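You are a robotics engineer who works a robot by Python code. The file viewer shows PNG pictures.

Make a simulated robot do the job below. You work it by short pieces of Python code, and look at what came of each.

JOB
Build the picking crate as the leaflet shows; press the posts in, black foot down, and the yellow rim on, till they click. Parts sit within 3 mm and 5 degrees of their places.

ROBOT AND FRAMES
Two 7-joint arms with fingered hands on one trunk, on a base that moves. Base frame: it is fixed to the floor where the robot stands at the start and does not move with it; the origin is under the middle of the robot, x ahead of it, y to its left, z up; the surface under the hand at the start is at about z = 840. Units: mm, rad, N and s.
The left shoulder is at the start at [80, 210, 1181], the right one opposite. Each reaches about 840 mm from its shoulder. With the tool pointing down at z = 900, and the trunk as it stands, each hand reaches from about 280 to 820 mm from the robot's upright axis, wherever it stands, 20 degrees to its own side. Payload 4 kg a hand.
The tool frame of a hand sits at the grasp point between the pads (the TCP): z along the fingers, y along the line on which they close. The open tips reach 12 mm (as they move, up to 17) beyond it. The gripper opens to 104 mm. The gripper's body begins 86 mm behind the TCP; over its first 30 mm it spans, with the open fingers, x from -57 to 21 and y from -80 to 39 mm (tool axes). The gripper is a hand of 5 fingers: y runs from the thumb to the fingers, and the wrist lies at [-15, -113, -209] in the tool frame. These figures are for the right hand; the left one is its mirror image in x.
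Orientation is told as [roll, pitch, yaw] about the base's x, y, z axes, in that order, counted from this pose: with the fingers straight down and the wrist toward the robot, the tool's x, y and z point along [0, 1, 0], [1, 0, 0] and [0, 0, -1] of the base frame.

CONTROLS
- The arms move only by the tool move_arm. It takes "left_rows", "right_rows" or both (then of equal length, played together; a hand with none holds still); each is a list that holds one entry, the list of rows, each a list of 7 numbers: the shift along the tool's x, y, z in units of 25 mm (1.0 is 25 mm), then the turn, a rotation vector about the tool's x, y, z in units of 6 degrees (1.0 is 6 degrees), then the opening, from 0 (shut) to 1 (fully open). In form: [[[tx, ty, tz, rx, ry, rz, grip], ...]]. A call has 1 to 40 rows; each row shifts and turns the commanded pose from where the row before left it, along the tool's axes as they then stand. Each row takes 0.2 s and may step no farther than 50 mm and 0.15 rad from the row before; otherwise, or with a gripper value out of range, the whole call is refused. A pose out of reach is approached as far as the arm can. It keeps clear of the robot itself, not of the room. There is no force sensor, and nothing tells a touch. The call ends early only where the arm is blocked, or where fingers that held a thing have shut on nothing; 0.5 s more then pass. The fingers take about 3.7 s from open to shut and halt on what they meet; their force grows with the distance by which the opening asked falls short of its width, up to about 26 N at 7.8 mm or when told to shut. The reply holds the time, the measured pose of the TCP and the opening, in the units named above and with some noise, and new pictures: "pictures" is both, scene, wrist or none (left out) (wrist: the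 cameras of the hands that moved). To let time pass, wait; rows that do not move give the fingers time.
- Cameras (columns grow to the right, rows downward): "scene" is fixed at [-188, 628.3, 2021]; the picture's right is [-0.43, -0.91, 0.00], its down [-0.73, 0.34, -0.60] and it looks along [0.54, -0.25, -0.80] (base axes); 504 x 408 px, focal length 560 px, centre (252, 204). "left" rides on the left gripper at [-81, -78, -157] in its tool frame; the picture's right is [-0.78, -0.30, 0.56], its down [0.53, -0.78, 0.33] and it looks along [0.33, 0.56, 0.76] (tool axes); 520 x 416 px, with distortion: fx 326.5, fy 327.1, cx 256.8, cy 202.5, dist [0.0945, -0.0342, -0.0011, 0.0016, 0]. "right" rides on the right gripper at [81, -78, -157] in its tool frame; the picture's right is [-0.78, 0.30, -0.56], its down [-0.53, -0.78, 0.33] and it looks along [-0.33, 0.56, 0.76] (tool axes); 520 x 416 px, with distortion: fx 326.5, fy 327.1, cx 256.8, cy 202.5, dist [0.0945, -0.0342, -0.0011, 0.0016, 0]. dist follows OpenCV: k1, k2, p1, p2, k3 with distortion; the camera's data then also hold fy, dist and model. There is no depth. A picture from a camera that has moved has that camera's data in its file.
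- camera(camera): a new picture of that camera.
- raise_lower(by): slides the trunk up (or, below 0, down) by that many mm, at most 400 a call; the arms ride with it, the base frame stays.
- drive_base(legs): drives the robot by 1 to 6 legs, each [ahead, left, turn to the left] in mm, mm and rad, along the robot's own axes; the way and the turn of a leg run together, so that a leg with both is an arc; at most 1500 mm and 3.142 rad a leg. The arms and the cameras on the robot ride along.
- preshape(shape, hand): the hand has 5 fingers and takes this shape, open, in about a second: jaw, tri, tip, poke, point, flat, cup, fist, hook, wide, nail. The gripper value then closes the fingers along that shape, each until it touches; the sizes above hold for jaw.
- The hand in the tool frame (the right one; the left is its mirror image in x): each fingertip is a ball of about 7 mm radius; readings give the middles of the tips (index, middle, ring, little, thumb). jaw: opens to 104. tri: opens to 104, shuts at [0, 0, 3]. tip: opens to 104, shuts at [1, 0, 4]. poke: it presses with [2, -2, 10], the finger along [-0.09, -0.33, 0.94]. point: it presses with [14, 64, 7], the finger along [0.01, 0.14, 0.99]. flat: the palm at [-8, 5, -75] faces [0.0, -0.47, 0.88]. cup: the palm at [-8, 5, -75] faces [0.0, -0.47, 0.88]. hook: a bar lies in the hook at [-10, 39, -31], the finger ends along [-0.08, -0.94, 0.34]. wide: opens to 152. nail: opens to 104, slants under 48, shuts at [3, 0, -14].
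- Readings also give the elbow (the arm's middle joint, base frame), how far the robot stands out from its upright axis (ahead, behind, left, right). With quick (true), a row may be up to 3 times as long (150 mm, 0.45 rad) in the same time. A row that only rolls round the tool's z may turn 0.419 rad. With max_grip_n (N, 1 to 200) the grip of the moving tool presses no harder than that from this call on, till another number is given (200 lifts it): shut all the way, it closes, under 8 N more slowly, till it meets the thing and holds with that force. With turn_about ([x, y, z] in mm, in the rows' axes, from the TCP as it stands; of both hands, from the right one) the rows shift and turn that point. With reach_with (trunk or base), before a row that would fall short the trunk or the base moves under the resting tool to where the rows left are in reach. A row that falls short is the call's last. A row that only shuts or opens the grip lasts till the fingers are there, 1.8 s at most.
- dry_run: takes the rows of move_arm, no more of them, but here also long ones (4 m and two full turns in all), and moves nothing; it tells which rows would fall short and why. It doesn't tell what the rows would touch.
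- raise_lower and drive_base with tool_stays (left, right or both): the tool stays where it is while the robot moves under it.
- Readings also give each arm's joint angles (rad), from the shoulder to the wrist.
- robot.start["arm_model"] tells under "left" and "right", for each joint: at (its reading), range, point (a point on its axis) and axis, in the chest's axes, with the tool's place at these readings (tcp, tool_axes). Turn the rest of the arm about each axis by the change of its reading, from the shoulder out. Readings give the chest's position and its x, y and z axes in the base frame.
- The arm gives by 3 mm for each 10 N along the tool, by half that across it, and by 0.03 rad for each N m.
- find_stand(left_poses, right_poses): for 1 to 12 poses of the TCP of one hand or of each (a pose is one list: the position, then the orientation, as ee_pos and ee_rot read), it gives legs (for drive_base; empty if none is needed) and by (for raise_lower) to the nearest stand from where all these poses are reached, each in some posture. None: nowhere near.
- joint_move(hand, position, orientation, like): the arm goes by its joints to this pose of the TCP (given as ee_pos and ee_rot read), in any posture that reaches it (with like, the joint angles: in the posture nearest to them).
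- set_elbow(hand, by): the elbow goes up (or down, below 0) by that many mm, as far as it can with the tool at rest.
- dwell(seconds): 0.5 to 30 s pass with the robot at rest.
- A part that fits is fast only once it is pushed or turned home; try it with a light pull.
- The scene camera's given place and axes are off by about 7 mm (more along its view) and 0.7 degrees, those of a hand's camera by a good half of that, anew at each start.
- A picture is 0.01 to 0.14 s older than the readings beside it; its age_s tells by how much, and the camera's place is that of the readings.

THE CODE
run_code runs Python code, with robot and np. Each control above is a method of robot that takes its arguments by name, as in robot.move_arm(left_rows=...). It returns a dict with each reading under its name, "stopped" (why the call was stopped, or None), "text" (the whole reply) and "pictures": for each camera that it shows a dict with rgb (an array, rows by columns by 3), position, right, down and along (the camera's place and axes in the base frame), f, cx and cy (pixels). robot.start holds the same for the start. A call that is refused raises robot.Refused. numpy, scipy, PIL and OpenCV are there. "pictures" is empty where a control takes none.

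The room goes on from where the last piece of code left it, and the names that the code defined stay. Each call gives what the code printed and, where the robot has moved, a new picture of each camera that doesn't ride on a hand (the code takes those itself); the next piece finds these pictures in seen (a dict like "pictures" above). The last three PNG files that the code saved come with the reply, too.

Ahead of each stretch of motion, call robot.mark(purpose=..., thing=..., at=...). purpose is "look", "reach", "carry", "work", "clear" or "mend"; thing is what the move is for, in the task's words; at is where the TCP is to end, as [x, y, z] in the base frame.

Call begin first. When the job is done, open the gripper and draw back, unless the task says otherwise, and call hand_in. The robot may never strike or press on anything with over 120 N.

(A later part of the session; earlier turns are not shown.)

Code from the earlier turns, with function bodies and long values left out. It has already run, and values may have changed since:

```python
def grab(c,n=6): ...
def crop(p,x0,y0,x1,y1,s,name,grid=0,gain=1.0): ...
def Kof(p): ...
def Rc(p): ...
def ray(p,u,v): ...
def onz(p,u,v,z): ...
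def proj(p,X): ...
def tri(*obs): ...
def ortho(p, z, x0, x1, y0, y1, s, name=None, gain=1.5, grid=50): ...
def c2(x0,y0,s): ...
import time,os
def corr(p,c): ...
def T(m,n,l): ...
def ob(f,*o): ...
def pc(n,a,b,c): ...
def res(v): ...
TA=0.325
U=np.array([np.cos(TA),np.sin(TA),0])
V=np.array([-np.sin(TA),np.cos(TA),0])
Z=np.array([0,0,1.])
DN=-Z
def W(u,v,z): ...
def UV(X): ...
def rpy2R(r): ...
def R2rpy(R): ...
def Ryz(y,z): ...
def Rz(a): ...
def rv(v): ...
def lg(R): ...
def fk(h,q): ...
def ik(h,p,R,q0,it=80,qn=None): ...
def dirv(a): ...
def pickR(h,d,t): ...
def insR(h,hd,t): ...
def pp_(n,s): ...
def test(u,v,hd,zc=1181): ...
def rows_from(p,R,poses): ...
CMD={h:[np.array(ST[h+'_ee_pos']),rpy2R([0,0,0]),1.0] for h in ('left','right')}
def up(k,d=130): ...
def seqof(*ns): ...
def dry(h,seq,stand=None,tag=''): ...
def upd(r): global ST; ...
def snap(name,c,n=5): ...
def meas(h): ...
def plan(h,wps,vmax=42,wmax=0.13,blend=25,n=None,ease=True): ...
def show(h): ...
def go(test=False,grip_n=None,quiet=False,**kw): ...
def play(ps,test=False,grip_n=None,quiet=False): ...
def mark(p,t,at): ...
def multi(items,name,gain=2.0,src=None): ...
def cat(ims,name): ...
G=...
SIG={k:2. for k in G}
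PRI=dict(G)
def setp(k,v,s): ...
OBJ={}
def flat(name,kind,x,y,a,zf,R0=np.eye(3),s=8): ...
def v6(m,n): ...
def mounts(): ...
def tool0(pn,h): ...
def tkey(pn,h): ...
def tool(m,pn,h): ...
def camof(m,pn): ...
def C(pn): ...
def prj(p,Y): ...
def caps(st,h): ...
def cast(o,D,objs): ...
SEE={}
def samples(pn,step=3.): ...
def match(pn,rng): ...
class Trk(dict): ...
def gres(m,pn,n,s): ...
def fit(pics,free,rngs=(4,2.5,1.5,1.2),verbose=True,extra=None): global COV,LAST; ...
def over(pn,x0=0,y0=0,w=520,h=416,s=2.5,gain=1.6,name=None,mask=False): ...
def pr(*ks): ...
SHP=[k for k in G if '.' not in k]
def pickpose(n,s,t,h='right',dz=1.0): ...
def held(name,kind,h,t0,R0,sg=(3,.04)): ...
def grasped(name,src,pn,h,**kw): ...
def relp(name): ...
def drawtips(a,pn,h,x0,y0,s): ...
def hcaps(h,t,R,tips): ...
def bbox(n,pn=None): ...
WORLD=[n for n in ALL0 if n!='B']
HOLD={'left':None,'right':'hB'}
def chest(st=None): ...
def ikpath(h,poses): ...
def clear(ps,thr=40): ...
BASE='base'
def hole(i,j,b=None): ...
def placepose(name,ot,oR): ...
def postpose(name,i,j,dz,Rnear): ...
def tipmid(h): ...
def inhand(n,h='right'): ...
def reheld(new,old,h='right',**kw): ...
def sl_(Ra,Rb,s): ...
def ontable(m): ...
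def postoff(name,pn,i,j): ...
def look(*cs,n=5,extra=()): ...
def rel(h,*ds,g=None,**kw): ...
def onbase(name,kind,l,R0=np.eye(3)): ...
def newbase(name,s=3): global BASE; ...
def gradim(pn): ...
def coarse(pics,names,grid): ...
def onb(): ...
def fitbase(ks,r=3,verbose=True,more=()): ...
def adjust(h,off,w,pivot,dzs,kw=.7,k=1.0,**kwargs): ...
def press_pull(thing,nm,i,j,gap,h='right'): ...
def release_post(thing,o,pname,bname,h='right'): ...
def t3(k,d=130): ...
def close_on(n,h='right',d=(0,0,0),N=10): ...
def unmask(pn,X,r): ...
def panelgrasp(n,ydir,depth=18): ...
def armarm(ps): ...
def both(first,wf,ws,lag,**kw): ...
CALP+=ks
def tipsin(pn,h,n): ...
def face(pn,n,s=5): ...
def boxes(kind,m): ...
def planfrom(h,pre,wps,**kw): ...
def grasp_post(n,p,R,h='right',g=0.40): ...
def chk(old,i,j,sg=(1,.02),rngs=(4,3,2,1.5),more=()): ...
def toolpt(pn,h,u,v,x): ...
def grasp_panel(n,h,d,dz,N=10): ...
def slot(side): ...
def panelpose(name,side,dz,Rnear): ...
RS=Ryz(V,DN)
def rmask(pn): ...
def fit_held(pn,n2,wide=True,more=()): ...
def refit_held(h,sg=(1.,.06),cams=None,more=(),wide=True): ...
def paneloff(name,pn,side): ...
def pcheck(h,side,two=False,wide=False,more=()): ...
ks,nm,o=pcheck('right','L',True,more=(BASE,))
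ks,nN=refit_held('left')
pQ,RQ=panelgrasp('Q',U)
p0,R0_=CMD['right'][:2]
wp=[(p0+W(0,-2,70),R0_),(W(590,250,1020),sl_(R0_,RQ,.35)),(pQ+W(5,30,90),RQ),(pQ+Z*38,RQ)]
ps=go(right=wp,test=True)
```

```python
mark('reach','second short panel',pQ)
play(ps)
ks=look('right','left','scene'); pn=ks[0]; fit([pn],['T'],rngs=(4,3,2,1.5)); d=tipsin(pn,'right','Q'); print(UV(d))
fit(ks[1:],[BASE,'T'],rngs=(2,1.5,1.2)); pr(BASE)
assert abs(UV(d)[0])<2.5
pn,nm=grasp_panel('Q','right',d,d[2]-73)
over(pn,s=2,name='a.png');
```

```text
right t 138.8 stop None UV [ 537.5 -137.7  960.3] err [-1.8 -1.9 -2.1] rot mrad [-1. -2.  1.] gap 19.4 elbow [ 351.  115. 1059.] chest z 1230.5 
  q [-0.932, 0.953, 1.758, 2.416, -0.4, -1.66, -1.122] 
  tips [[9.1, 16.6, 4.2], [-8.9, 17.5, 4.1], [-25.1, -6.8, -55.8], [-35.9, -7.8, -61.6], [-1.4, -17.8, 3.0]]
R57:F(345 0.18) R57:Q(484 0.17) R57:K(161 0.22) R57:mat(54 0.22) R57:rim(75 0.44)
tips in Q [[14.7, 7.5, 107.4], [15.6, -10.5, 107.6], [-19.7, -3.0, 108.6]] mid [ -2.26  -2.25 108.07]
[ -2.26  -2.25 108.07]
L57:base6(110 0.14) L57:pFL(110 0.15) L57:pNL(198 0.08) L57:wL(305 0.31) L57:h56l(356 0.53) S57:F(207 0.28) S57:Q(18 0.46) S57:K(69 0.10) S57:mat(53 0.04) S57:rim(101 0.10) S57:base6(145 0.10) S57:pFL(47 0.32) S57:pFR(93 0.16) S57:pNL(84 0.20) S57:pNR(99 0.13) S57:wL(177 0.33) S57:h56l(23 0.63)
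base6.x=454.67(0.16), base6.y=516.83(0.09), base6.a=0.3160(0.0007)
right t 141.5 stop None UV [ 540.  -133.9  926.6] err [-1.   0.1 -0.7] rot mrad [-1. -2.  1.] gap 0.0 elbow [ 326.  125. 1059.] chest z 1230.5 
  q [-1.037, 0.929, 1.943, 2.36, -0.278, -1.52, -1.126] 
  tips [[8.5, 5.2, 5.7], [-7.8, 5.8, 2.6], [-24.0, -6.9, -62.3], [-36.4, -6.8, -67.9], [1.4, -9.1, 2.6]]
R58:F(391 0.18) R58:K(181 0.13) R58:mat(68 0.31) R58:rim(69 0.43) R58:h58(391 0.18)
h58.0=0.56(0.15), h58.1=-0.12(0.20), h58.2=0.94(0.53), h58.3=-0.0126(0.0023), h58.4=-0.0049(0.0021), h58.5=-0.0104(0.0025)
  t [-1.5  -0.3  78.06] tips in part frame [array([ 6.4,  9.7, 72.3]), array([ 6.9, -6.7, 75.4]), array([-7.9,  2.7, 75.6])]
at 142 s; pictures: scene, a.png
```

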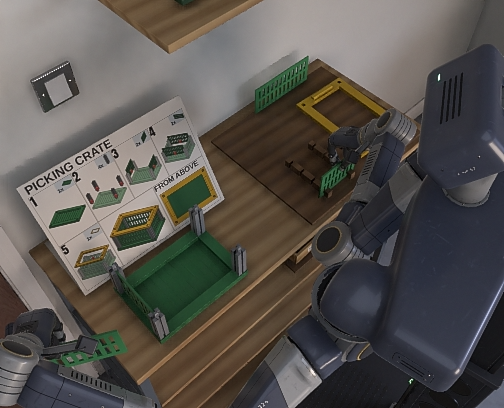

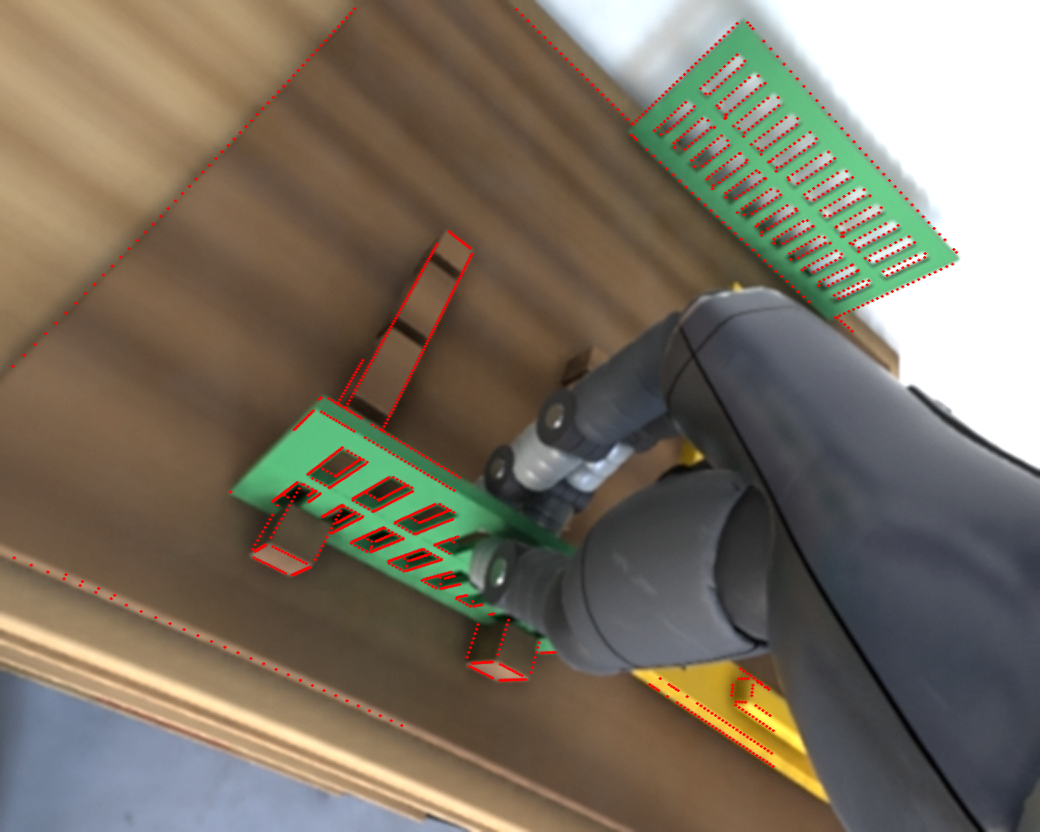

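```python
mark('carry','second short panel',panelpose(nm,'R',0,RS)[0])
rel('right',(0,0,6),(0,0,14),(0,0,15))
ks,nm=refit_held('right'); p0=CMD['right'][0]
assert relp(nm)[0][2]<81
pH,RH=panelpose(nm,'R',107,RS); print(UV(pH))
wp=[(p0+W(20,25,60),RQ),(W(590,40,1060),sl_(RQ,RH,.55)),(pH+Z*22-V*15,RH),(pH,RH)]
ps=go(right=wp+[(pH-Z*108,RH)],test=True)
ps=go(right=wp,test=True); clear(ps,40)
play(ps)
ks,nm,o=pcheck('right','R',wide=True)
over(ks[0],0,0,330,360,3,name='a.png');
```

```text
right t 142.5 stop None UV [ 539.8 -133.9  962.1] err [-1.2  0.2 -0.2] rot mrad [-3. -2.  1.] gap 0.0 elbow [ 350.  120. 1060.] chest z 1230.1 
  q [-0.946, 0.965, 1.745, 2.414, -0.421, -1.648, -1.112] 
  tips [[9.3, 3.5, 4.9], [-8.5, 6.7, 3.4], [-25.4, -3.6, -65.9], [-37.6, -6.1, -70.5], [-0.2, -9.7, 3.9]]
(np.float64(2396.8014908366513), (np.float64(0.06), np.float64(-0.06), np.float64(-0.015)))
R59:F(333 0.18) R59:K(142 0.14) R59:mat(52 0.31) R59:rim(142 0.46) R59:h59r(528 0.15)
h59r.0=0.07(0.10), h59r.1=0.04(0.15), h59r.2=-0.43(0.35), h59r.3=0.0693(0.0012), h59r.4=-0.0050(0.0017), h59r.5=-0.0632(0.0012)
  t [-2.   -5.56 77.42] tips in part frame [array([ 5.6, 10.2, 73. ]), array([ 7.4, -7.8, 74.5]), array([-8.3,  1.7, 73.2])]
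[ 593.75  230.84 1042.15]
18 rows: every row is in reach
16 rows: every row is in reach
right clearance {'K*': (19.9, 'held', 0.3), 'pNR*': (7.0, 'held', 16.0), 'pFR*': (7.0, 'held', 16.0)} 
  end q [-1.08  1.26  1.18  1.52 -0.48 -1.88 -1.36] elbow [ 326.  159. 1132.]
right t 146.3 stop None UV [ 592.   230.8 1041.8] err [-1.8 -0.1 -0.4] rot mrad [ 5.  2. -6.] gap 0.0 elbow [ 309.  183. 1211.] chest z 1224.7 
  q [-1.157, 1.531, 1.464, 1.562, -0.815, -1.74, -1.587] 
  tips [[9.3, 3.5, 4.9], [-8.5, 6.7, 3.4], [-25.4, -3.6, -65.9], [-37.6, -6.1, -70.5], [-0.2, -9.7, 3.9]]
(np.float64(1390.1124209297336), (np.float64(0.014999999999999986), np.float64(-0.015), np.float64(0.015)))
R60:base6(281 0.27) R60:pFL(58 0.16) R60:pFR(203 0.10) R60:pNL(114 0.26) R60:pNR(69 0.23) R60:wL(302 0.21) R60:h60r(405 0.13)
h60r.0=-0.11(0.08), h60r.1=0.14(0.18), h60r.2=0.15(0.39), h60r.3=0.0107(0.0019), h60r.4=0.0005(0.0022), h60r.5=-0.0066(0.0016)
  t [-2.11 -6.23 77.51] tips in part frame [array([ 5.6, 10.3, 73.2]), array([ 7.2, -7.8, 74.7]), array([-8.4,  1.9, 73.2])]
centre [ -2.54   0.06 105.84] | end near [ -2.54   0.02 106.11] | other end [ -2.54   0.11 105.57] | rot [-7.34  3.96  0.64]
at 146 s; pictures: scene, a.png
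```

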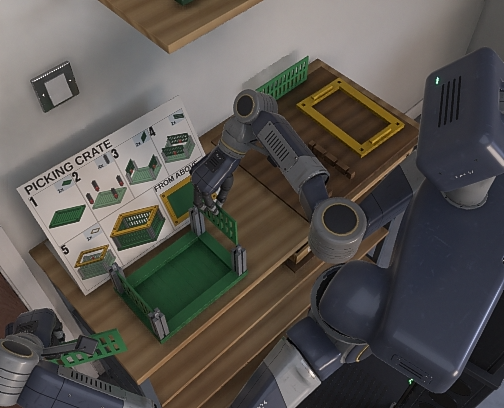

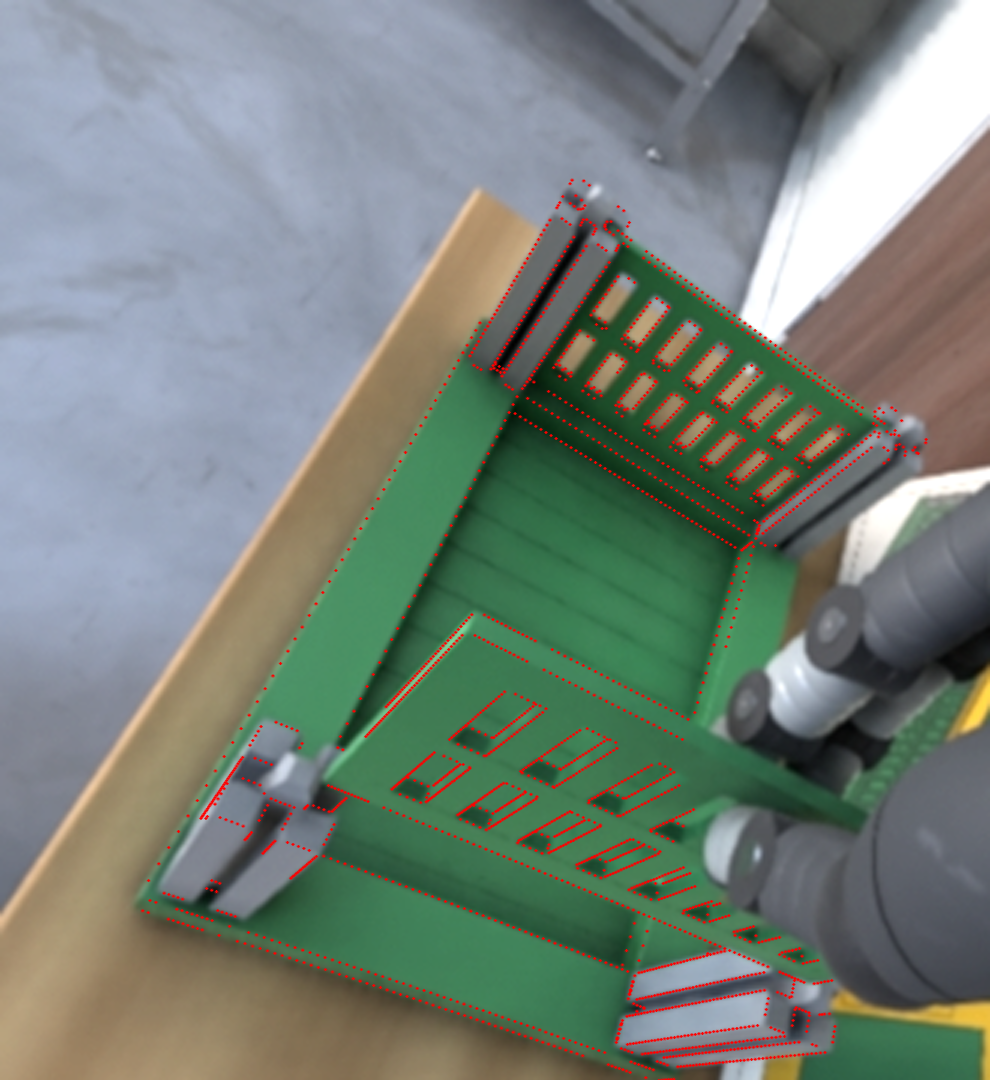

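```python
adjust('right',o[0],o[1],slot('R')[0]+o[0],[-2.5,-6,-4],kw=0)
ks,nm,o=pcheck('right','R')
over(ks[0],60,200,240,170,5,name='a.png');
```

```text
right t 147.3 stop None UV [ 594.   230.  1029.9] err [-2.3 -0.8  0.2] rot mrad [ 5.  2. -7.] gap 0.0 elbow [ 310.  184. 1206.] chest z 1224.7 
  q [-1.152, 1.504, 1.482, 1.555, -0.791, -1.723, -1.597] 
  tips [[9.3, 3.5, 4.9], [-8.7, 6.6, 4.1], [-25.4, -3.6, -65.9], [-37.6, -6.1, -70.5], [-0.2, -9.7, 3.9]]
R61:base6(307 0.28) R61:pFL(75 0.15) R61:pFR(209 0.11) R61:pNL(115 0.27) R61:pNR(88 0.28) R61:wL(305 0.24) R61:h61r(390 0.15)
h61r.0=0.09(0.09), h61r.1=0.06(0.20), h61r.2=-0.09(0.43), h61r.3=-0.0042(0.0024), h61r.4=-0.0117(0.0025), h61r.5=-0.0034(0.0020)
  t [-2.95 -5.83 77.41] tips in part frame [array([ 5.6, 10.2, 73.2]), array([ 7.1, -8. , 73.8]), array([-8.4,  1.9, 73.2])]
centre [ 0.97  0.33 93.97] | end near [ 0.97  0.2  93.36] | other end [ 0.97  0.45 94.58] | rot [-3.94 -8.89  1.82]
at 147 s; pictures: scene, a.png
```

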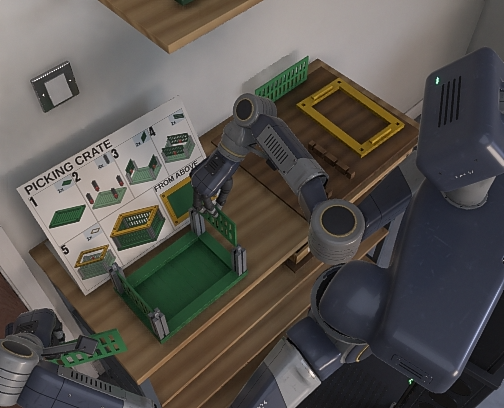

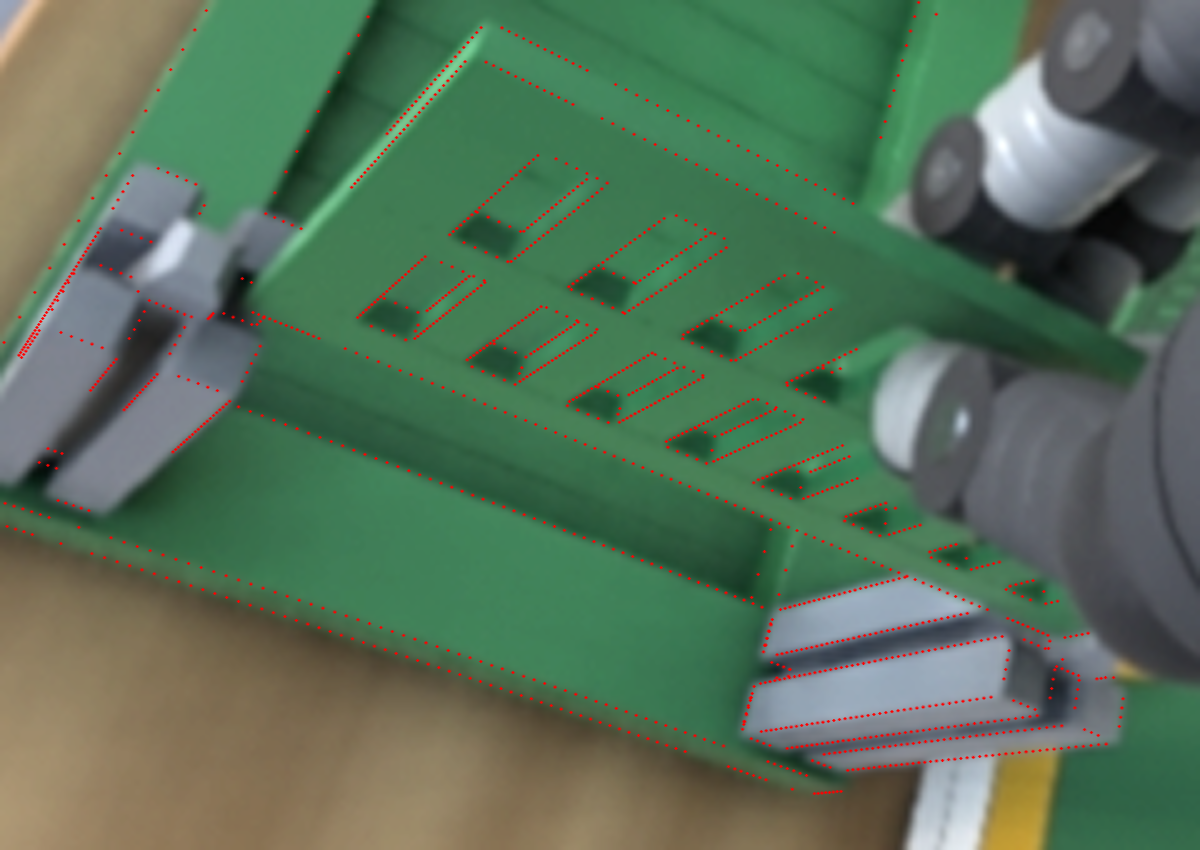

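```python
def onbase_post(name,i,j):
    for k in range(6): setp(f'{name}.{k}',0,(.25,.25,.2,.004,.004,.015)[k])
    def f(m,pn=None):
        b=[n.lstrip('~') for n in (SEE[pn] if pn else WORLD) if OBJ[n.lstrip('~')][0]=='base'][0]
        t,R=OBJ[b][1](m,pn); d=v6(m,name); Q=rv(d[3:]); return t+R@(np.array([i*m['hb'],j*m['ha'],0])+d[:3]+Q[:,2]*m['pl']),R@Q
    OBJ[name]=('post',f)
PN={'pFL':(1,1),'pFR':(1,-1),'pNL':(-1,1),'pNR':(-1,-1)}
for n,ij in PN.items(): onbase_post(n,*ij)
for k,v in(('ha',115),('hb',75)): G[k]=PRI[k]=v; SIG[k]=.02
def quiet_left(pn): SEE[pn]=[('~'+n if n[0]=='h' and n[-1]=='l' else n) for n in SEE[pn]]
NEW=['R22','R29','R33','R41','R42','R46','L46','L39','R48','R52','L52','R53','L53','R55','L57','S57','R57','R60','R61']
for k in NEW:
    if k!='L39': quiet_left(k)
t0=time.time(); fit(CALP+NEW,lambda k:True,rngs=(1.5,1.2,1.2),verbose=False); print(time.time()-t0); CALP+=NEW
pr(*PN); pr(*SHP,'pLo','pSh','sb','se'); pr('left','right',BASE)
fit(ks,['T',nm],rngs=(1.2,)); o=paneloff(nm,ks[0],'R')
def mouth(n,l):
    t,R=OBJ[n][1](G); bt,bR=OBJ[BASE][1](G); i,j=PN[n]; return (bR.T@(t+R@np.array([*l,G['pl']])-bt)-np.array([i*75+l[0],j*115+l[1],0])).round(2)
print({n:mouth(n,(0,0)) for n in PN},mouth('pNR',(9,0)),mouth('pFR',(-9,0)))
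```

```text
26.91327214241028
pFL.0=-0.36(0.08), pFL.1=0.09(0.07), pFL.2=0.12(0.09), pFL.3=0.0009(0.0008), pFL.4=-0.0016(0.0011), pFL.5=0.0156(0.0022), pFR.0=-0.03(0.14), pFR.1=0.15(0.08), pFR.2=0.05(0.07), pFR.3=0.0002(0.0010), pFR.4=0.0008(0.0021), pFR.5=0.0061(0.0025), pNL.0=-0.21(0.06), pNL.1=-0.08(0.07), pNL.2=0.29(0.07), pNL.3=0.0003(0.0008), pNL.4=-0.0007(0.0007), pNL.5=-0.0037(0.0016), pNR.0=-0.03(0.15), pNR.1=-0.12(0.10), pNR.2=-0.06(0.18), pNR.3=-0.0005(0.0012), pNR.4=0.0031(0.0019), pNR.5=0.0181(0.0031)
pw=12.0098(0.0079), gw=2.58(0.01), pl=45.50(0.03), fw=7.03(0.03), fl=13.00(2.00), qw=4.46(0.04), ql=9.00(2.00), ha=114.9891(0.0184), hb=75.0109(0.0183), bo=14.80(0.04), bi=11.78(0.04), bh=7.53(0.06), bt=17.44(0.05), bd=13.59(0.10), ro=14.88(0.07), ri=11.75(0.06), rh=5.33(0.16), rt=11.74(0.09), hl=39.96(0.40), hw=5.40(0.07), hh=10.97(0.20), LL=108.47(0.05), SL=68.39(0.04), th=1.98(0.01), PH=90.08(0.05), mw=193.80(0.09), ml=229.19(0.14), mt=9.00(0.20), kl=77.66(0.05), kw=45.00(0.04), kb=7.76(0.03), kh=21.70(0.09), zm=849.02(0.17), zb=857.66(0.15), ebh=-0.32(0.01), ebs=-0.02(0.01), pLo=17.0806(0.0079), pSh=15.1085(0.0108), sb=3.75(0.01), se=12.09(0.03)
left.0=-3.48(0.29), left.1=0.42(0.29), left.2=-6.70(0.26), left.3=0.0066(0.0006), left.4=0.0028(0.0006), left.5=-0.0031(0.0005), right.0=-1.01(0.14), right.1=-3.29(0.13), right.2=0.26(0.15), right.3=-0.0042(0.0003), right.4=0.0011(0.0003), right.5=-0.0035(0.0003), base6.x=454.88(0.17), base6.y=517.03(0.17), base6.a=0.3150(0.0006)
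R61:base6(295 0.24) R61:pFL(75 0.11) R61:pFR(212 0.11) R61:pNL(116 0.13) R61:pNR(104 0.26) R61:wL(302 0.16) R61:h61r(387 0.12)
centre [ 1.15  0.3  94.03] | end near [ 1.15  0.07 93.41] | other end [ 1.15  0.53 94.65] | rot [-3.64 -9.09  3.36]
{'pFL': array([-0.49, -0.  , 91.11]), 'pFR': array([ 0.06,  0.14, 91.05]), 'pNL': array([-0.28, -0.12, 91.28]), 'pNR': array([ 0.24, -0.06, 90.93])} [ 0.24  0.1  90.9 ] [ 0.06  0.09 91.06]
at 147 s; pictures: none, as the robot has not moved
```

```python
def slot(side):
    t,R=OBJ[BASE][1](G,None); a,b,l={'L':('pNL','pFL',(9,0)),'R':('pNR','pFR',(9,0)),'F':('pFL','pFR',(0,-9)),'N':('pNL','pNR',(0,-9))}[side]
    P=[]
    for n,s in((a,1),(b,-1)):
        pt,pR=OBJ[n][1](G); P.append(pt+pR@np.array([s*l[0],s*l[1],G['pl']]))
    c=(P[0]+P[1])/2; c[2]=t[2]; y=P[0]-P[1]; return c,Ryz(y,Z)
o=paneloff(nm,ks[0],'R')
adjust('right',o[0],o[1],slot('R')[0]+o[0],[-1.5,-2.5,-3],kw=.6,k=.8)
ks,nm,o=pcheck('right','R')
over(ks[0],60,200,240,170,4,name='a.png')
assert o[0][2]<88.5 and np.linalg.norm(o[1])<.015
adjust('right',o[0],o[1],slot('R')[0]+o[0],np.array([-7,-13,-15,-15,-15,-12,-7,-3.4])*(o[0][2]+.4)/87.4,kw=.5,k=.6)
newbase('base7',1.5)
ks,nm,o=pcheck('right','R',more=(BASE,)); pr('base6',BASE)
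over(ks[0],0,0,330,360,3,name='b.png');
```

```text
centre [ 1.    0.22 94.03] | end near [ 1.   -0.02 93.41] | other end [ 1.    0.45 94.65] | rot [-3.64 -9.09  3.45]
right t 148.1 stop None UV [ 594.3  229.5 1023. ] err [-1.6 -1.   0.3] rot mrad [ 4. -2. -4.] gap 0.0 elbow [ 310.  183. 1201.] chest z 1224.6 
  q [-1.152, 1.491, 1.494, 1.56, -0.777, -1.717, -1.606] 
  tips [[9.3, 3.5, 4.9], [-8.7, 6.6, 4.1], [-25.4, -3.6, -65.9], [-37.6, -6.1, -70.5], [-0.2, -9.7, 3.9]]
R62:base6(281 0.25) R62:pFL(79 0.14) R62:pFR(205 0.11) R62:pNL(120 0.15) R62:pNR(125 0.21) R62:wL(309 0.17) R62:h62r(335 0.13)
h62r.0=0.01(0.09), h62r.1=-0.04(0.19), h62r.2=-0.07(0.44), h62r.3=-0.0078(0.0028), h62r.4=0.0024(0.0025), h62r.5=0.0040(0.0023)
  t [-2.56 -5.19 77.2 ] tips in part frame [array([ 5.4, 10. , 72.9]), array([ 7. , -8.2, 73.5]), array([-8.5,  1.6, 73. ])]
centre [ 0.28 -0.5  86.98] | end near [ 0.28 -0.49 86.54] | other end [ 0.28 -0.52 87.42] | rot [ 4.79 -6.44 -0.26]
right t 150.0 stop None UV [593.8 231.3 935.3] err [-2.2  0.4  0. ] rot mrad [-2.  0. -4.] gap 0.0 elbow [ 307.  175. 1159.] chest z 1226.2 
  q [-1.152, 1.337, 1.641, 1.501, -0.642, -1.578, -1.681] 
  tips [[9.3, 3.5, 4.9], [-8.6, 6.7, 4.0], [-25.4, -3.6, -65.9], [-37.6, -6.1, -70.5], [-0.2, -9.7, 3.9]]
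R63:base7(308 0.22) R63:pFL(147 0.22) R63:pFR(101 0.09) R63:pNL(83 0.25) R63:pNR(279 0.16) R63:wL(337 0.15) R63:h63r(358 0.11)
h63r.0=0.01(0.13), h63r.1=-0.06(0.21), h63r.2=-0.27(0.46), h63r.3=0.0024(0.0019), h63r.4=-0.0013(0.0024), h63r.5=0.0006(0.0019)
  t [-2.65 -5.43 76.91] tips in part frame [array([ 5.5, 10. , 72.6]), array([ 7.2, -8.1, 73.4]), array([-8.4,  1.6, 72.7])]
centre [-0.39  0.26 -0.27] | end near [-0.39  0.27 -0.28] | other end [-0.39  0.24 -0.26] | rot [-4.14 -0.14 -0.2 ]
base6.x=454.88(0.00), base6.y=517.03(0.00), base6.a=0.3150(0.0000), base7.x=454.90(0.40), base7.y=517.08(0.39), base7.a=0.3149(0.0010)
at 150 s; pictures: scene, a.png, b.png
```

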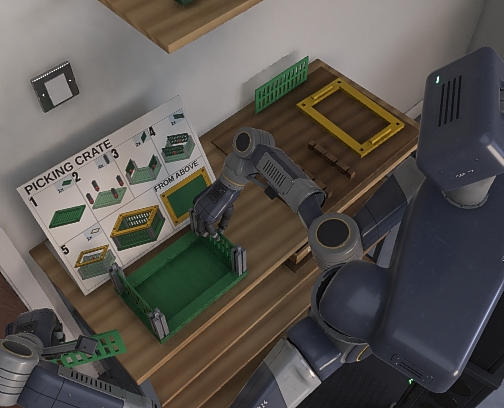

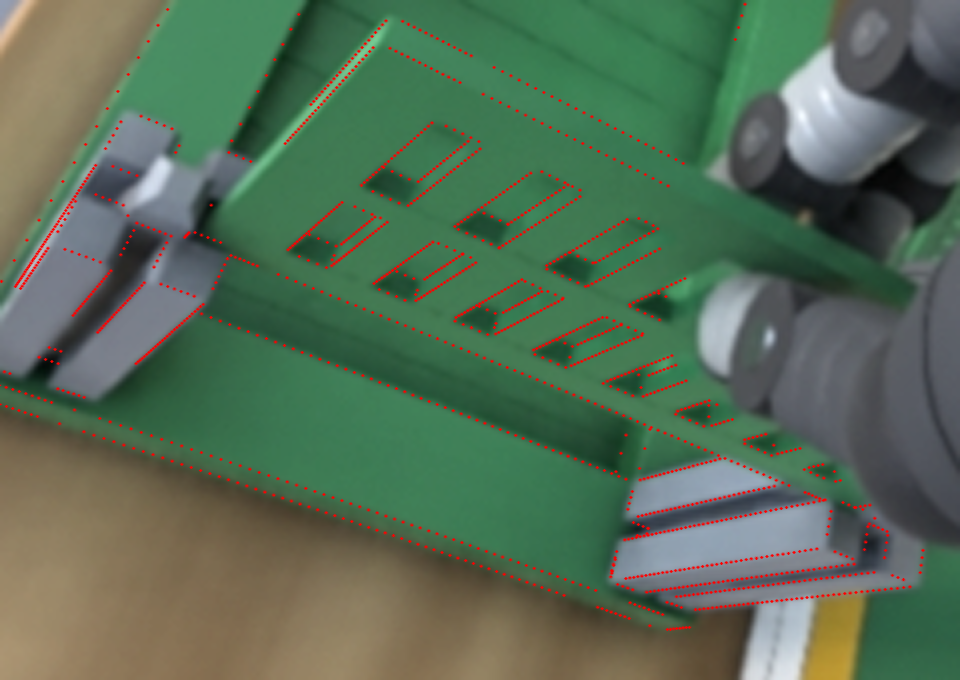

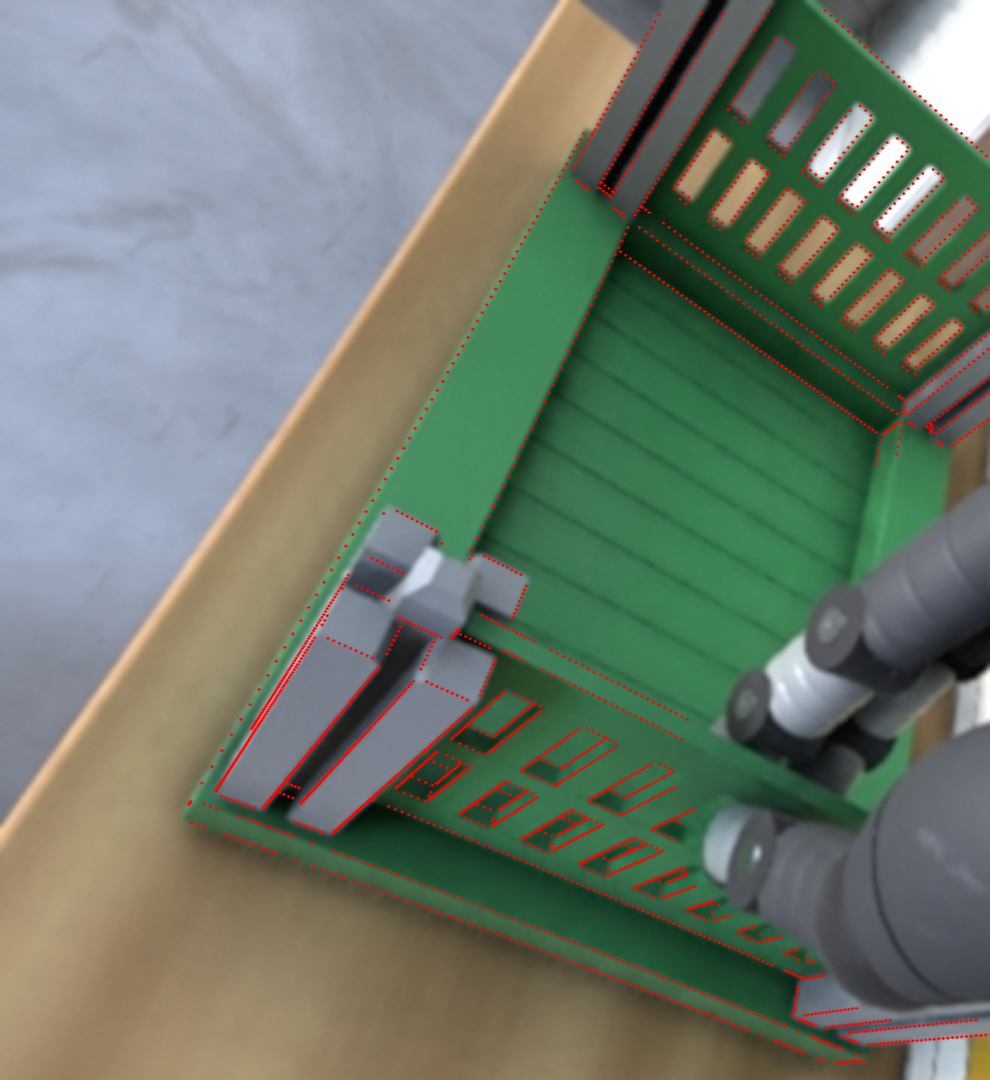

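```python
mark('clear','second short panel',CMD['right'][0]+Z*70)
rel('right',(0,0,0),g=0.16); HOLD['right']=None; WORLD.append('wR')
def toolpt2(pn,h,uv,x):
    o_,d_=ray(C(pn),*uv); t,R=tool(G,pn,h); o_=R.T@(o_-t); d_=R.T@d_; return (o_+d_*(x-o_[0])/d_[0]).round(1)
f5=c2(290,0,5)
print('shut: index PIP',toolpt2('L52','right',f5(340,68),16.5),'DIP',toolpt2('L52','right',f5(408,157),16),'middle PIP',toolpt2('L52','right',f5(175,187),-2),'DIP',toolpt2('L52','right',f5(275,228),-2))
f4=c2(340,140,4)
print('post: middle PIP',toolpt2('L28','right',f4(378,740),-17),'DIP',toolpt2('L28','right',f4(403,634),-16),'outer',toolpt2('L28','right',f4(347,745),-10))
for pn,pts in(('R16',[(5,416),(480,386)]),('R17',[(5,300),(640,301)])): print([UV(onz(C(pn),u/2-.25,v/2-.25,840)).round(1) for u,v in pts])
print(UV(OBJ['F'][1](G)[0]),G['F.a']-TA)
ks,nN=refit_held('left')
```

```text
right t 151.5 stop None UV [594.5 229.6 935. ] err [-1.5 -1.3 -0.3] rot mrad [-2.  0. -4.] gap 15.6 elbow [ 307.  175. 1159.] chest z 1226.1 
  q [-1.15, 1.335, 1.641, 1.503, -0.642, -1.58, -1.684] 
  tips [[9.4, 16.0, 3.9], [-9.5, 14.9, 4.0], [-25.0, -5.9, -56.6], [-38.0, -7.3, -63.5], [-0.1, -16.7, 2.6]]
shut: index PIP [ 16.5  16.5 -33. ] DIP [ 16.   10.3 -10.5] middle PIP [ -2.   34.1 -27.2] DIP [-2.  21.9 -5.2]
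post: middle PIP [-17.   42.9 -30. ] DIP [-16.   29.   -4.6] outer [-10.   50.9 -27.1]
[array([923.9,  31.9, 840. ]), array([ 923.8, -156.4,  840. ])]
[array([923.4,  12.8, 840. ]), array([ 922.3, -208.9,  840. ])]
[ 874.51 -268.23  849.02] 0.0010641643069609907
(np.float64(2949.4400048625657), (np.float64(0.014999999999999986), np.float64(-0.015), np.float64(0.015)))
L64:base7(97 0.24) L64:pFL(109 0.18) L64:pNL(198 0.08) L64:wL(285 0.35) L64:h64l(749 0.12)
h64l.0=-0.31(0.04), h64l.1=-0.00(0.06), h64l.2=-0.25(0.13), h64l.3=0.0109(0.0009), h64l.4=0.0278(0.0009), h64l.5=-0.0226(0.0005)
  t [ 2.19 -3.13 76.62] tips in part frame [array([-6.9,  8.1, 73.3]), array([-7.1, -7.2, 72.8]), array([ 7.8, -0.3, 73.2])]
at 151 s; pictures: scene
```

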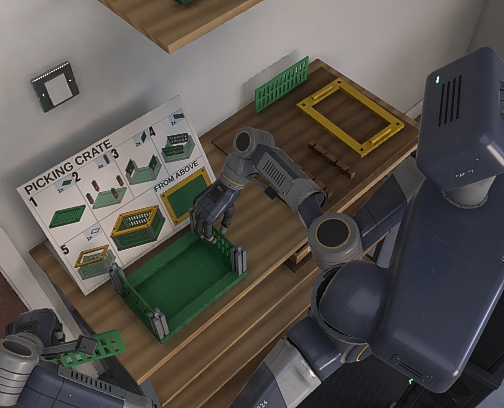

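```python
tF,RF_=OBJ['F'][1](G); RF=rv(V*(-.13))@Ryz(RF_[:,0],DN); print(UV(RF[:,2]))
pF=tF+Z*72-RF[:,2]*3.6-U*1.0
p0,R0_=CMD['right'][:2]
wr_=[(p0+W(0,-1,70),R0_,.16),(W(640,80,1020),sl_(R0_,RF,.45),.125),(pF+W(-20,20,75),RF,.125),(pF+W(-1,0,36),RF,.125)]
RLg=Ryz(U,DN); pH,RH=panelpose(nN,'F',110,RLg); print(UV(pH))
wl_=[(pH+W(-15,30,28),RH),(pH,RH)]
ps=both('right',wr_,wl_,5); play(ps,test=True); clear(ps,50); armarm(ps)
go(right=wr_+[(pF,RF)],test=True);
```

```text
[ 0.13 -0.   -0.99]
[ 671.19  343.58 1044.38]
19 rows: every row is in reach
right clearance {'pFR': (19.1, 'fing3', 0.3), 'pNR': (49.0, 'fing0', 0.7), 'wR': (5.5, 'thumb', 0.3), 'wall': (7.1, 'fing0', 19.0), 'F': (15.3, 'fing1', 19.0)} 
  end q [ 0.02  1.4   1.56  1.01 -0.76 -1.02 -1.06] elbow [ 548.  -47. 1175.]
left clearance {'pNL*': (41.0, 'held', 9.0), 'pFL*': (9.9, 'held', 19.0), 'wL*': (20.9, 'held', 19.0), 'pFR*': (9.9, 'held', 19.0), 'wR*': (21.0, 'held', 19.0)} 
  end q [ 0.74  1.21 -1.13  1.65  0.91 -1.4   0.49] elbow [ 334.  528. 1114.]
arm-arm (np.float64(229.0), 16, 'cam', 'elbow')
20 rows: every row is in reach
at 151 s; pictures: scene
```

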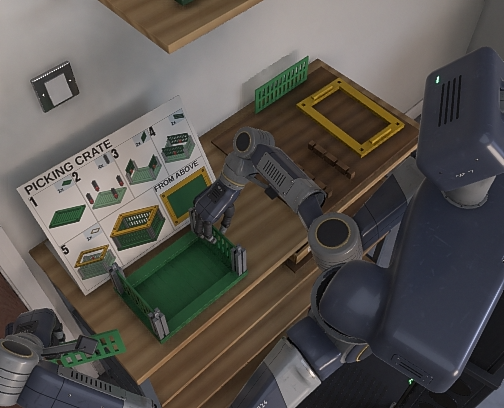

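```python
wr_[-1]=(pF+W(-6,0,36),RF,.125)
ps=both('right',wr_,wl_,5)
ps['right']=[(p,R,.16 if i<4 else .125) for i,(p,R,g) in enumerate(ps['right'])]
mark('carry','first long panel',pH-Z*110)
play(ps)
ks,nN,o=pcheck('left','F',wide=True)
over(ks[0],150,100,370,316,3.5,name='a.png');
```

```text
right t 156.3 stop None UV [ 864.8 -269.5  957.9] err [-2.2 -1.2 -2.7] rot mrad [-4.  3. -3.] gap 13.2 elbow [ 546.  -40. 1172.] chest z 1225.8 
  q [0.005, 1.393, 1.559, 1.063, -0.735, -1.051, -1.098] 
  tips [[8.1, 12.8, 3.3], [-9.7, 13.4, 4.0], [-24.9, -6.9, -56.1], [-35.4, -7.9, -62.3], [0.2, -13.7, 3.1]]
left t 156.3 stop None UV [ 669.7  342.7 1045.8] err [-1.5 -0.9  1.4] rot mrad [5. 4. 2.] gap 0.0 elbow [ 338.  533. 1116.] chest z 1225.8 
  q [0.737, 1.222, -1.133, 1.679, 0.902, -1.415, 0.511] 
  tips [[-9.0, 6.1, 4.4], [8.0, 6.5, 4.0], [25.1, -4.1, -64.6], [37.6, -5.9, -70.6], [0.6, -8.1, 3.2]]
(np.float64(3510.5486528348147), (np.float64(0.0), np.float64(0.015), np.float64(-0.015)))
L65:base7(107 0.22) L65:pFL(142 0.10) L65:pFR(104 0.20) L65:wL(79 0.14) L65:wR(50 0.12) L65:h65l(736 0.14)
h65l.0=-0.06(0.04), h65l.1=0.02(0.06), h65l.2=0.04(0.13), h65l.3=-0.0013(0.0009), h65l.4=-0.0173(0.0010), h65l.5=0.0130(0.0005)
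  t [ 0.84 -3.   76.69] tips in part frame [array([-6.2,  9.6, 72.6]), array([-7. , -7.4, 73. ]), array([ 7.8, -0.3, 73.3])]
centre [ -1.31  -2.26 111.02] | end left [  0.07  -2.28 109.67] | other end [ -2.7   -2.25 112.38] | rot [-12.52   1.75 -12.79]
at 156 s; pictures: scene, a.png
```

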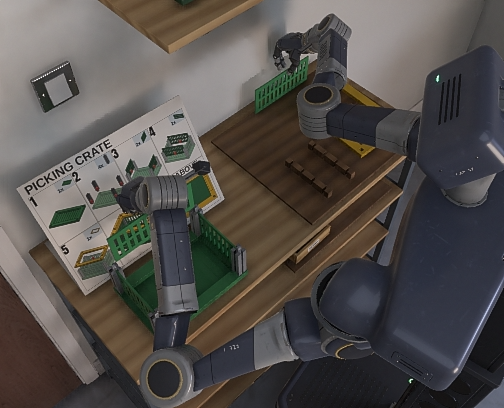

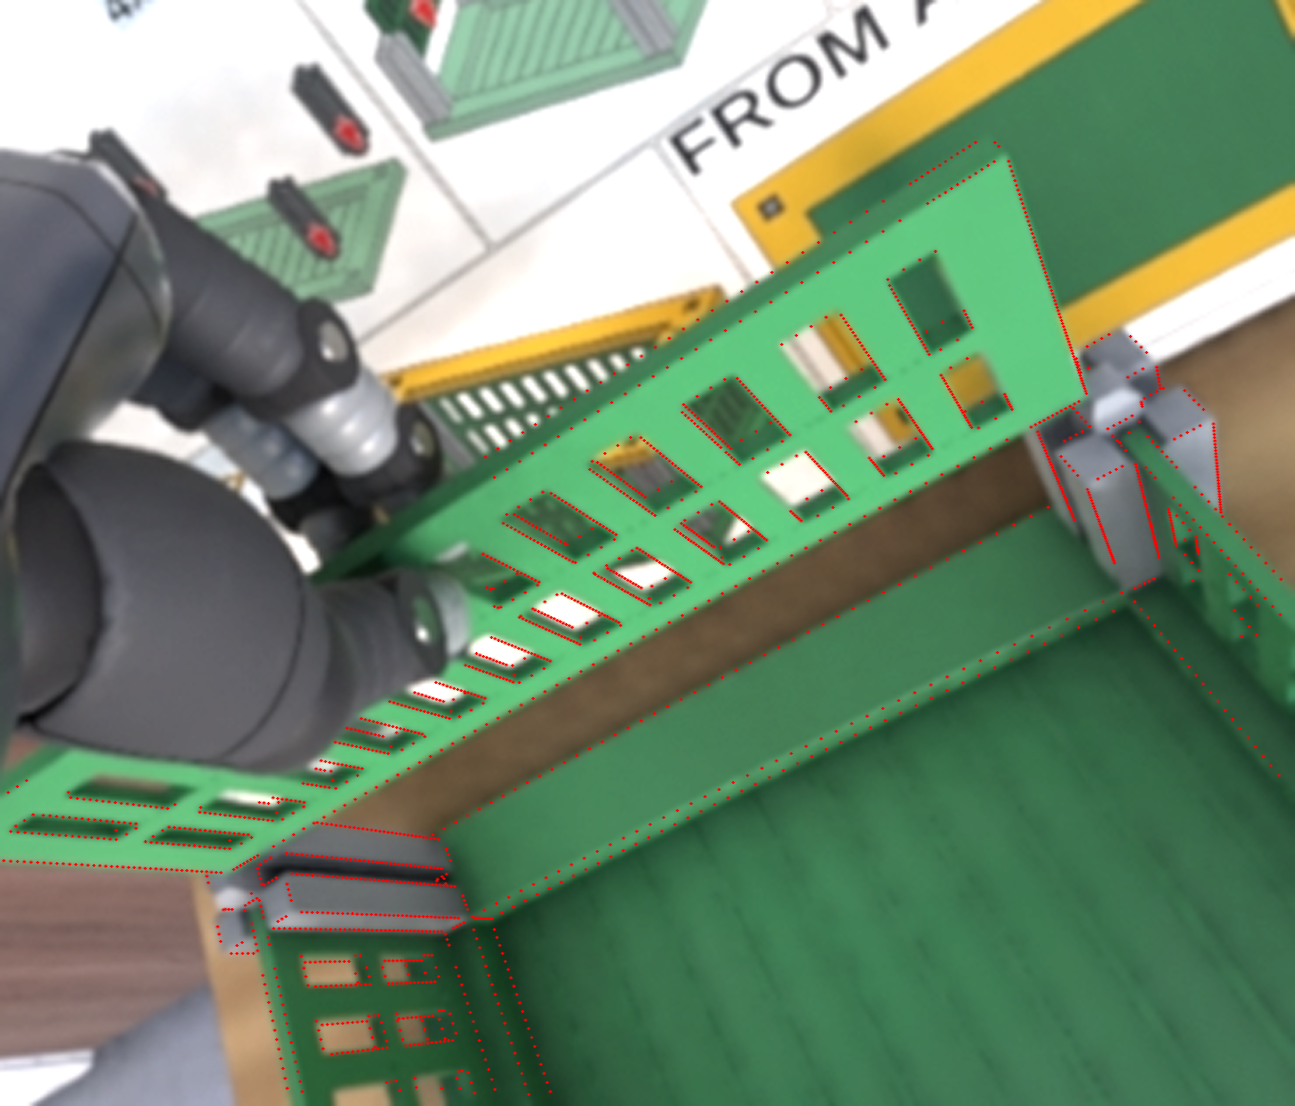

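```python
adjust('left',o[0],o[1]*[0,0,1],slot('F')[0]+o[0],[-3,-6,-5,-2.8],kw=1)
ks,nN,o=pcheck('left','F')
```

```text
left t 157.4 stop None UV [ 671.2  346.1 1027.7] err [-1.4  0.3  0.1] rot mrad [4. 5. 2.] gap 0.0 elbow [ 332.  530. 1106.] chest z 1225.8 
  q [0.747, 1.182, -1.159, 1.677, 0.864, -1.389, 0.515] 
  tips [[-9.0, 6.1, 4.4], [8.0, 6.5, 4.0], [25.1, -4.1, -64.6], [37.6, -5.9, -70.6], [0.6, -8.1, 3.2]]
L66:base7(114 0.27) L66:pFL(133 0.14) L66:pFR(119 0.17) L66:wL(95 0.21) L66:wR(65 0.18) L66:h66l(745 0.14)
h66l.0=0.00(0.04), h66l.1=-0.02(0.06), h66l.2=-0.03(0.13), h66l.3=-0.0003(0.0009), h66l.4=-0.0008(0.0010), h66l.5=0.0001(0.0005)
  t [ 0.78 -2.99 76.66] tips in part frame [array([-6.2,  9.6, 72.6]), array([-7. , -7.4, 72.9]), array([ 7.8, -0.3, 73.2])]
centre [-0.72  0.62 93.74] | end left [-0.95  0.61 92.14] | other end [-0.48  0.63 95.34] | rot [-14.76   2.99   2.12]
at 157 s; pictures: scene
```

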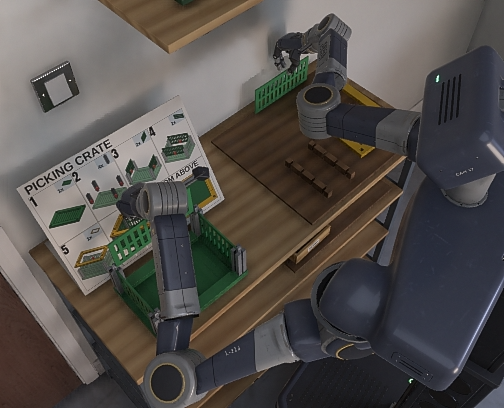

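```python
adjust('left',o[0],o[1]*[0,0,1],slot('F')[0]+o[0],[-.3],kw=1)
ks,nN,o=pcheck('left','F')
cat([over(ks[0],190,320,70,60,9),over(ks[0],430,185,70,60,9)],'a.png')
```

```text
left t 157.9 stop None UV [ 671.5  345.7 1027.8] err [-1.7  0.5  0.5] rot mrad [4. 5. 4.] gap 0.0 elbow [ 331.  530. 1104.] chest z 1225.8 
  q [0.745, 1.182, -1.159, 1.677, 0.862, -1.389, 0.515] 
  tips [[-9.0, 6.1, 4.4], [8.0, 6.5, 4.0], [25.1, -4.1, -64.6], [37.6, -5.9, -70.6], [0.6, -8.1, 3.2]]
L67:base7(110 0.26) L67:pFL(138 0.11) L67:pFR(114 0.20) L67:wL(77 0.14) L67:wR(63 0.19) L67:h67l(743 0.14)
h67l.0=-0.00(0.04), h67l.1=0.00(0.06), h67l.2=0.02(0.13), h67l.3=-0.0004(0.0009), h67l.4=-0.0003(0.0010), h67l.5=-0.0001(0.0005)
  t [ 0.76 -2.96 76.68] tips in part frame [array([-6.2,  9.6, 72.6]), array([-7. , -7.4, 72.9]), array([ 7.8, -0.3, 73.2])]
centre [-0.19  0.19 93.87] | end left [-0.4   0.18 92.27] | other end [ 0.02  0.2  95.47] | rot [-14.76   2.29   1.93]
at 158 s; pictures: scene, a.png
```

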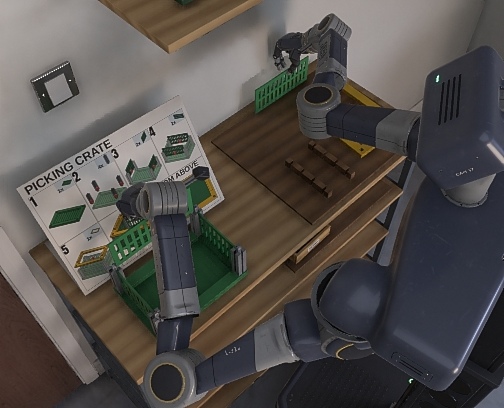

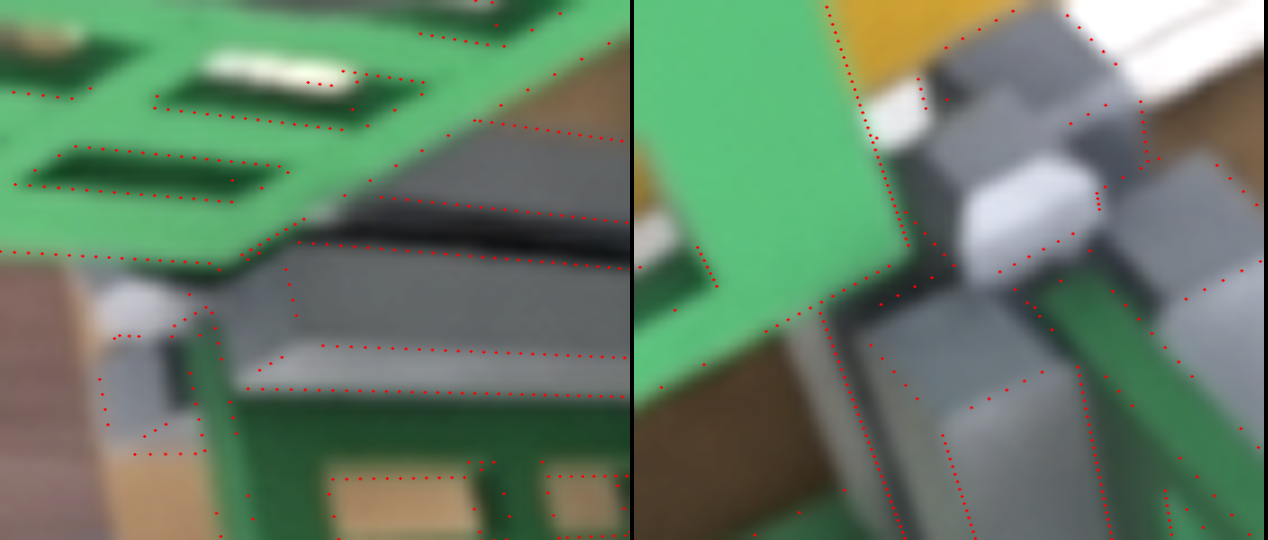

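```python
rel('left',(.35,0,-1.8),(0,0,-2.7),(0,0,-3))
ks,nN,o=pcheck('left','F',wide=True)
cat([over(ks[0],190,320,70,60,9),over(ks[0],430,185,70,60,9)],'a.png')
assert o[0][2]<87.5 and abs(UV(o[1])[0]+.0148)<.006
def slide_home(h,side,o,bname):
    p,R,g=CMD[h]; piv=slot(side)[0]+o[0]; out=[]; dz=np.cumsum(np.array([7,13,15,15,15,12,7,3.4])*(o[0][2]+.4)/87.4)
    for i,z in enumerate(dz):
        f=min(1,(i+1)/3); Q=rv(-o[1]*f*.9); out.append((piv+Q@(p-piv)-np.array([o[0][0],o[0][1],0])*.6*f-Z*z,Q@R,g))
    play({h:out}); old=BASE; newbase(bname,1.5); r=pcheck(h,side,more=(BASE,)); pr(old,BASE); return r
ks,nN,o=slide_home('left','F',o,'base8')
over(ks[0],100,50,420,366,3,name='b.png');
```

```text
left t 158.7 stop None UV [ 674.1  346.4 1020.1] err [0.5 1.2 0.3] rot mrad [2. 4. 5.] gap 0.0 elbow [ 328.  527. 1101.] chest z 1225.8 
  q [0.749, 1.164, -1.169, 1.674, 0.848, -1.374, 0.51] 
  tips [[-9.0, 6.1, 4.4], [8.0, 6.5, 4.0], [25.1, -4.1, -64.6], [37.6, -5.9, -70.6], [0.6, -8.1, 3.2]]
(np.float64(3477.79666434479), (np.float64(0.0), np.float64(0.0), np.float64(0.0)))
L68:base7(112 0.31) L68:pFL(135 0.14) L68:pFR(123 0.15) L68:wL(84 0.35) L68:wR(63 0.19) L68:h68l(733 0.14)
h68l.0=0.01(0.04), h68l.1=-0.01(0.06), h68l.2=-0.03(0.14), h68l.3=0.0012(0.0009), h68l.4=-0.0013(0.0010), h68l.5=0.0006(0.0005)
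  t [ 0.67 -3.06 76.65] tips in part frame [array([-6.3,  9.6, 72.6]), array([-7. , -7.4, 72.9]), array([ 7.8, -0.3, 73.2])]
centre [ 0.66  0.84 86.23] | end left [ 0.54  0.82 84.43] | other end [ 0.78  0.85 88.02] | rot [-16.59   3.8    1.09]
left t 160.9 stop None UV [672.1 344.2 934.6] err [-0.8  0.6  1.4] rot mrad [-1. -2.  5.] gap 0.0 elbow [ 302.  518. 1056.] chest z 1225.6 
  q [0.801, 0.983, -1.319, 1.641, 0.672, -1.199, 0.49] 
  tips [[-9.0, 6.1, 4.4], [8.0, 6.5, 4.0], [25.1, -4.1, -64.6], [37.6, -5.9, -70.6], [0.6, -8.1, 3.2]]
L69:base8(100 0.36) L69:pFL(96 0.23) L69:pFR(192 0.12) L69:wL(79 0.39) L69:wR(180 0.29) L69:h69l(663 0.11)
h69l.0=-0.14(0.05), h69l.1=-0.02(0.08), h69l.2=-0.26(0.18), h69l.3=0.0023(0.0010), h69l.4=0.0034(0.0012), h69l.5=-0.0020(0.0007)
  t [ 0.78 -3.27 76.38] tips in part frame [array([-6.3,  9.5, 72.4]), array([-7.1, -7.5, 72.7]), array([ 7.7, -0.5, 72.9])]
centre [ 0.31  0.1  -0.  ] | end left [ 0.08  0.1  -0.09] | other end [0.55 0.1  0.09] | rot [-0.81 -2.91  2.15]
base7.x=454.90(0.00), base7.y=517.08(0.00), base7.a=0.3149(0.0000), base8.x=455.31(0.39), base8.y=517.30(0.40), base8.a=0.3146(0.0011)
at 161 s; pictures: scene, a.png, b.png
```

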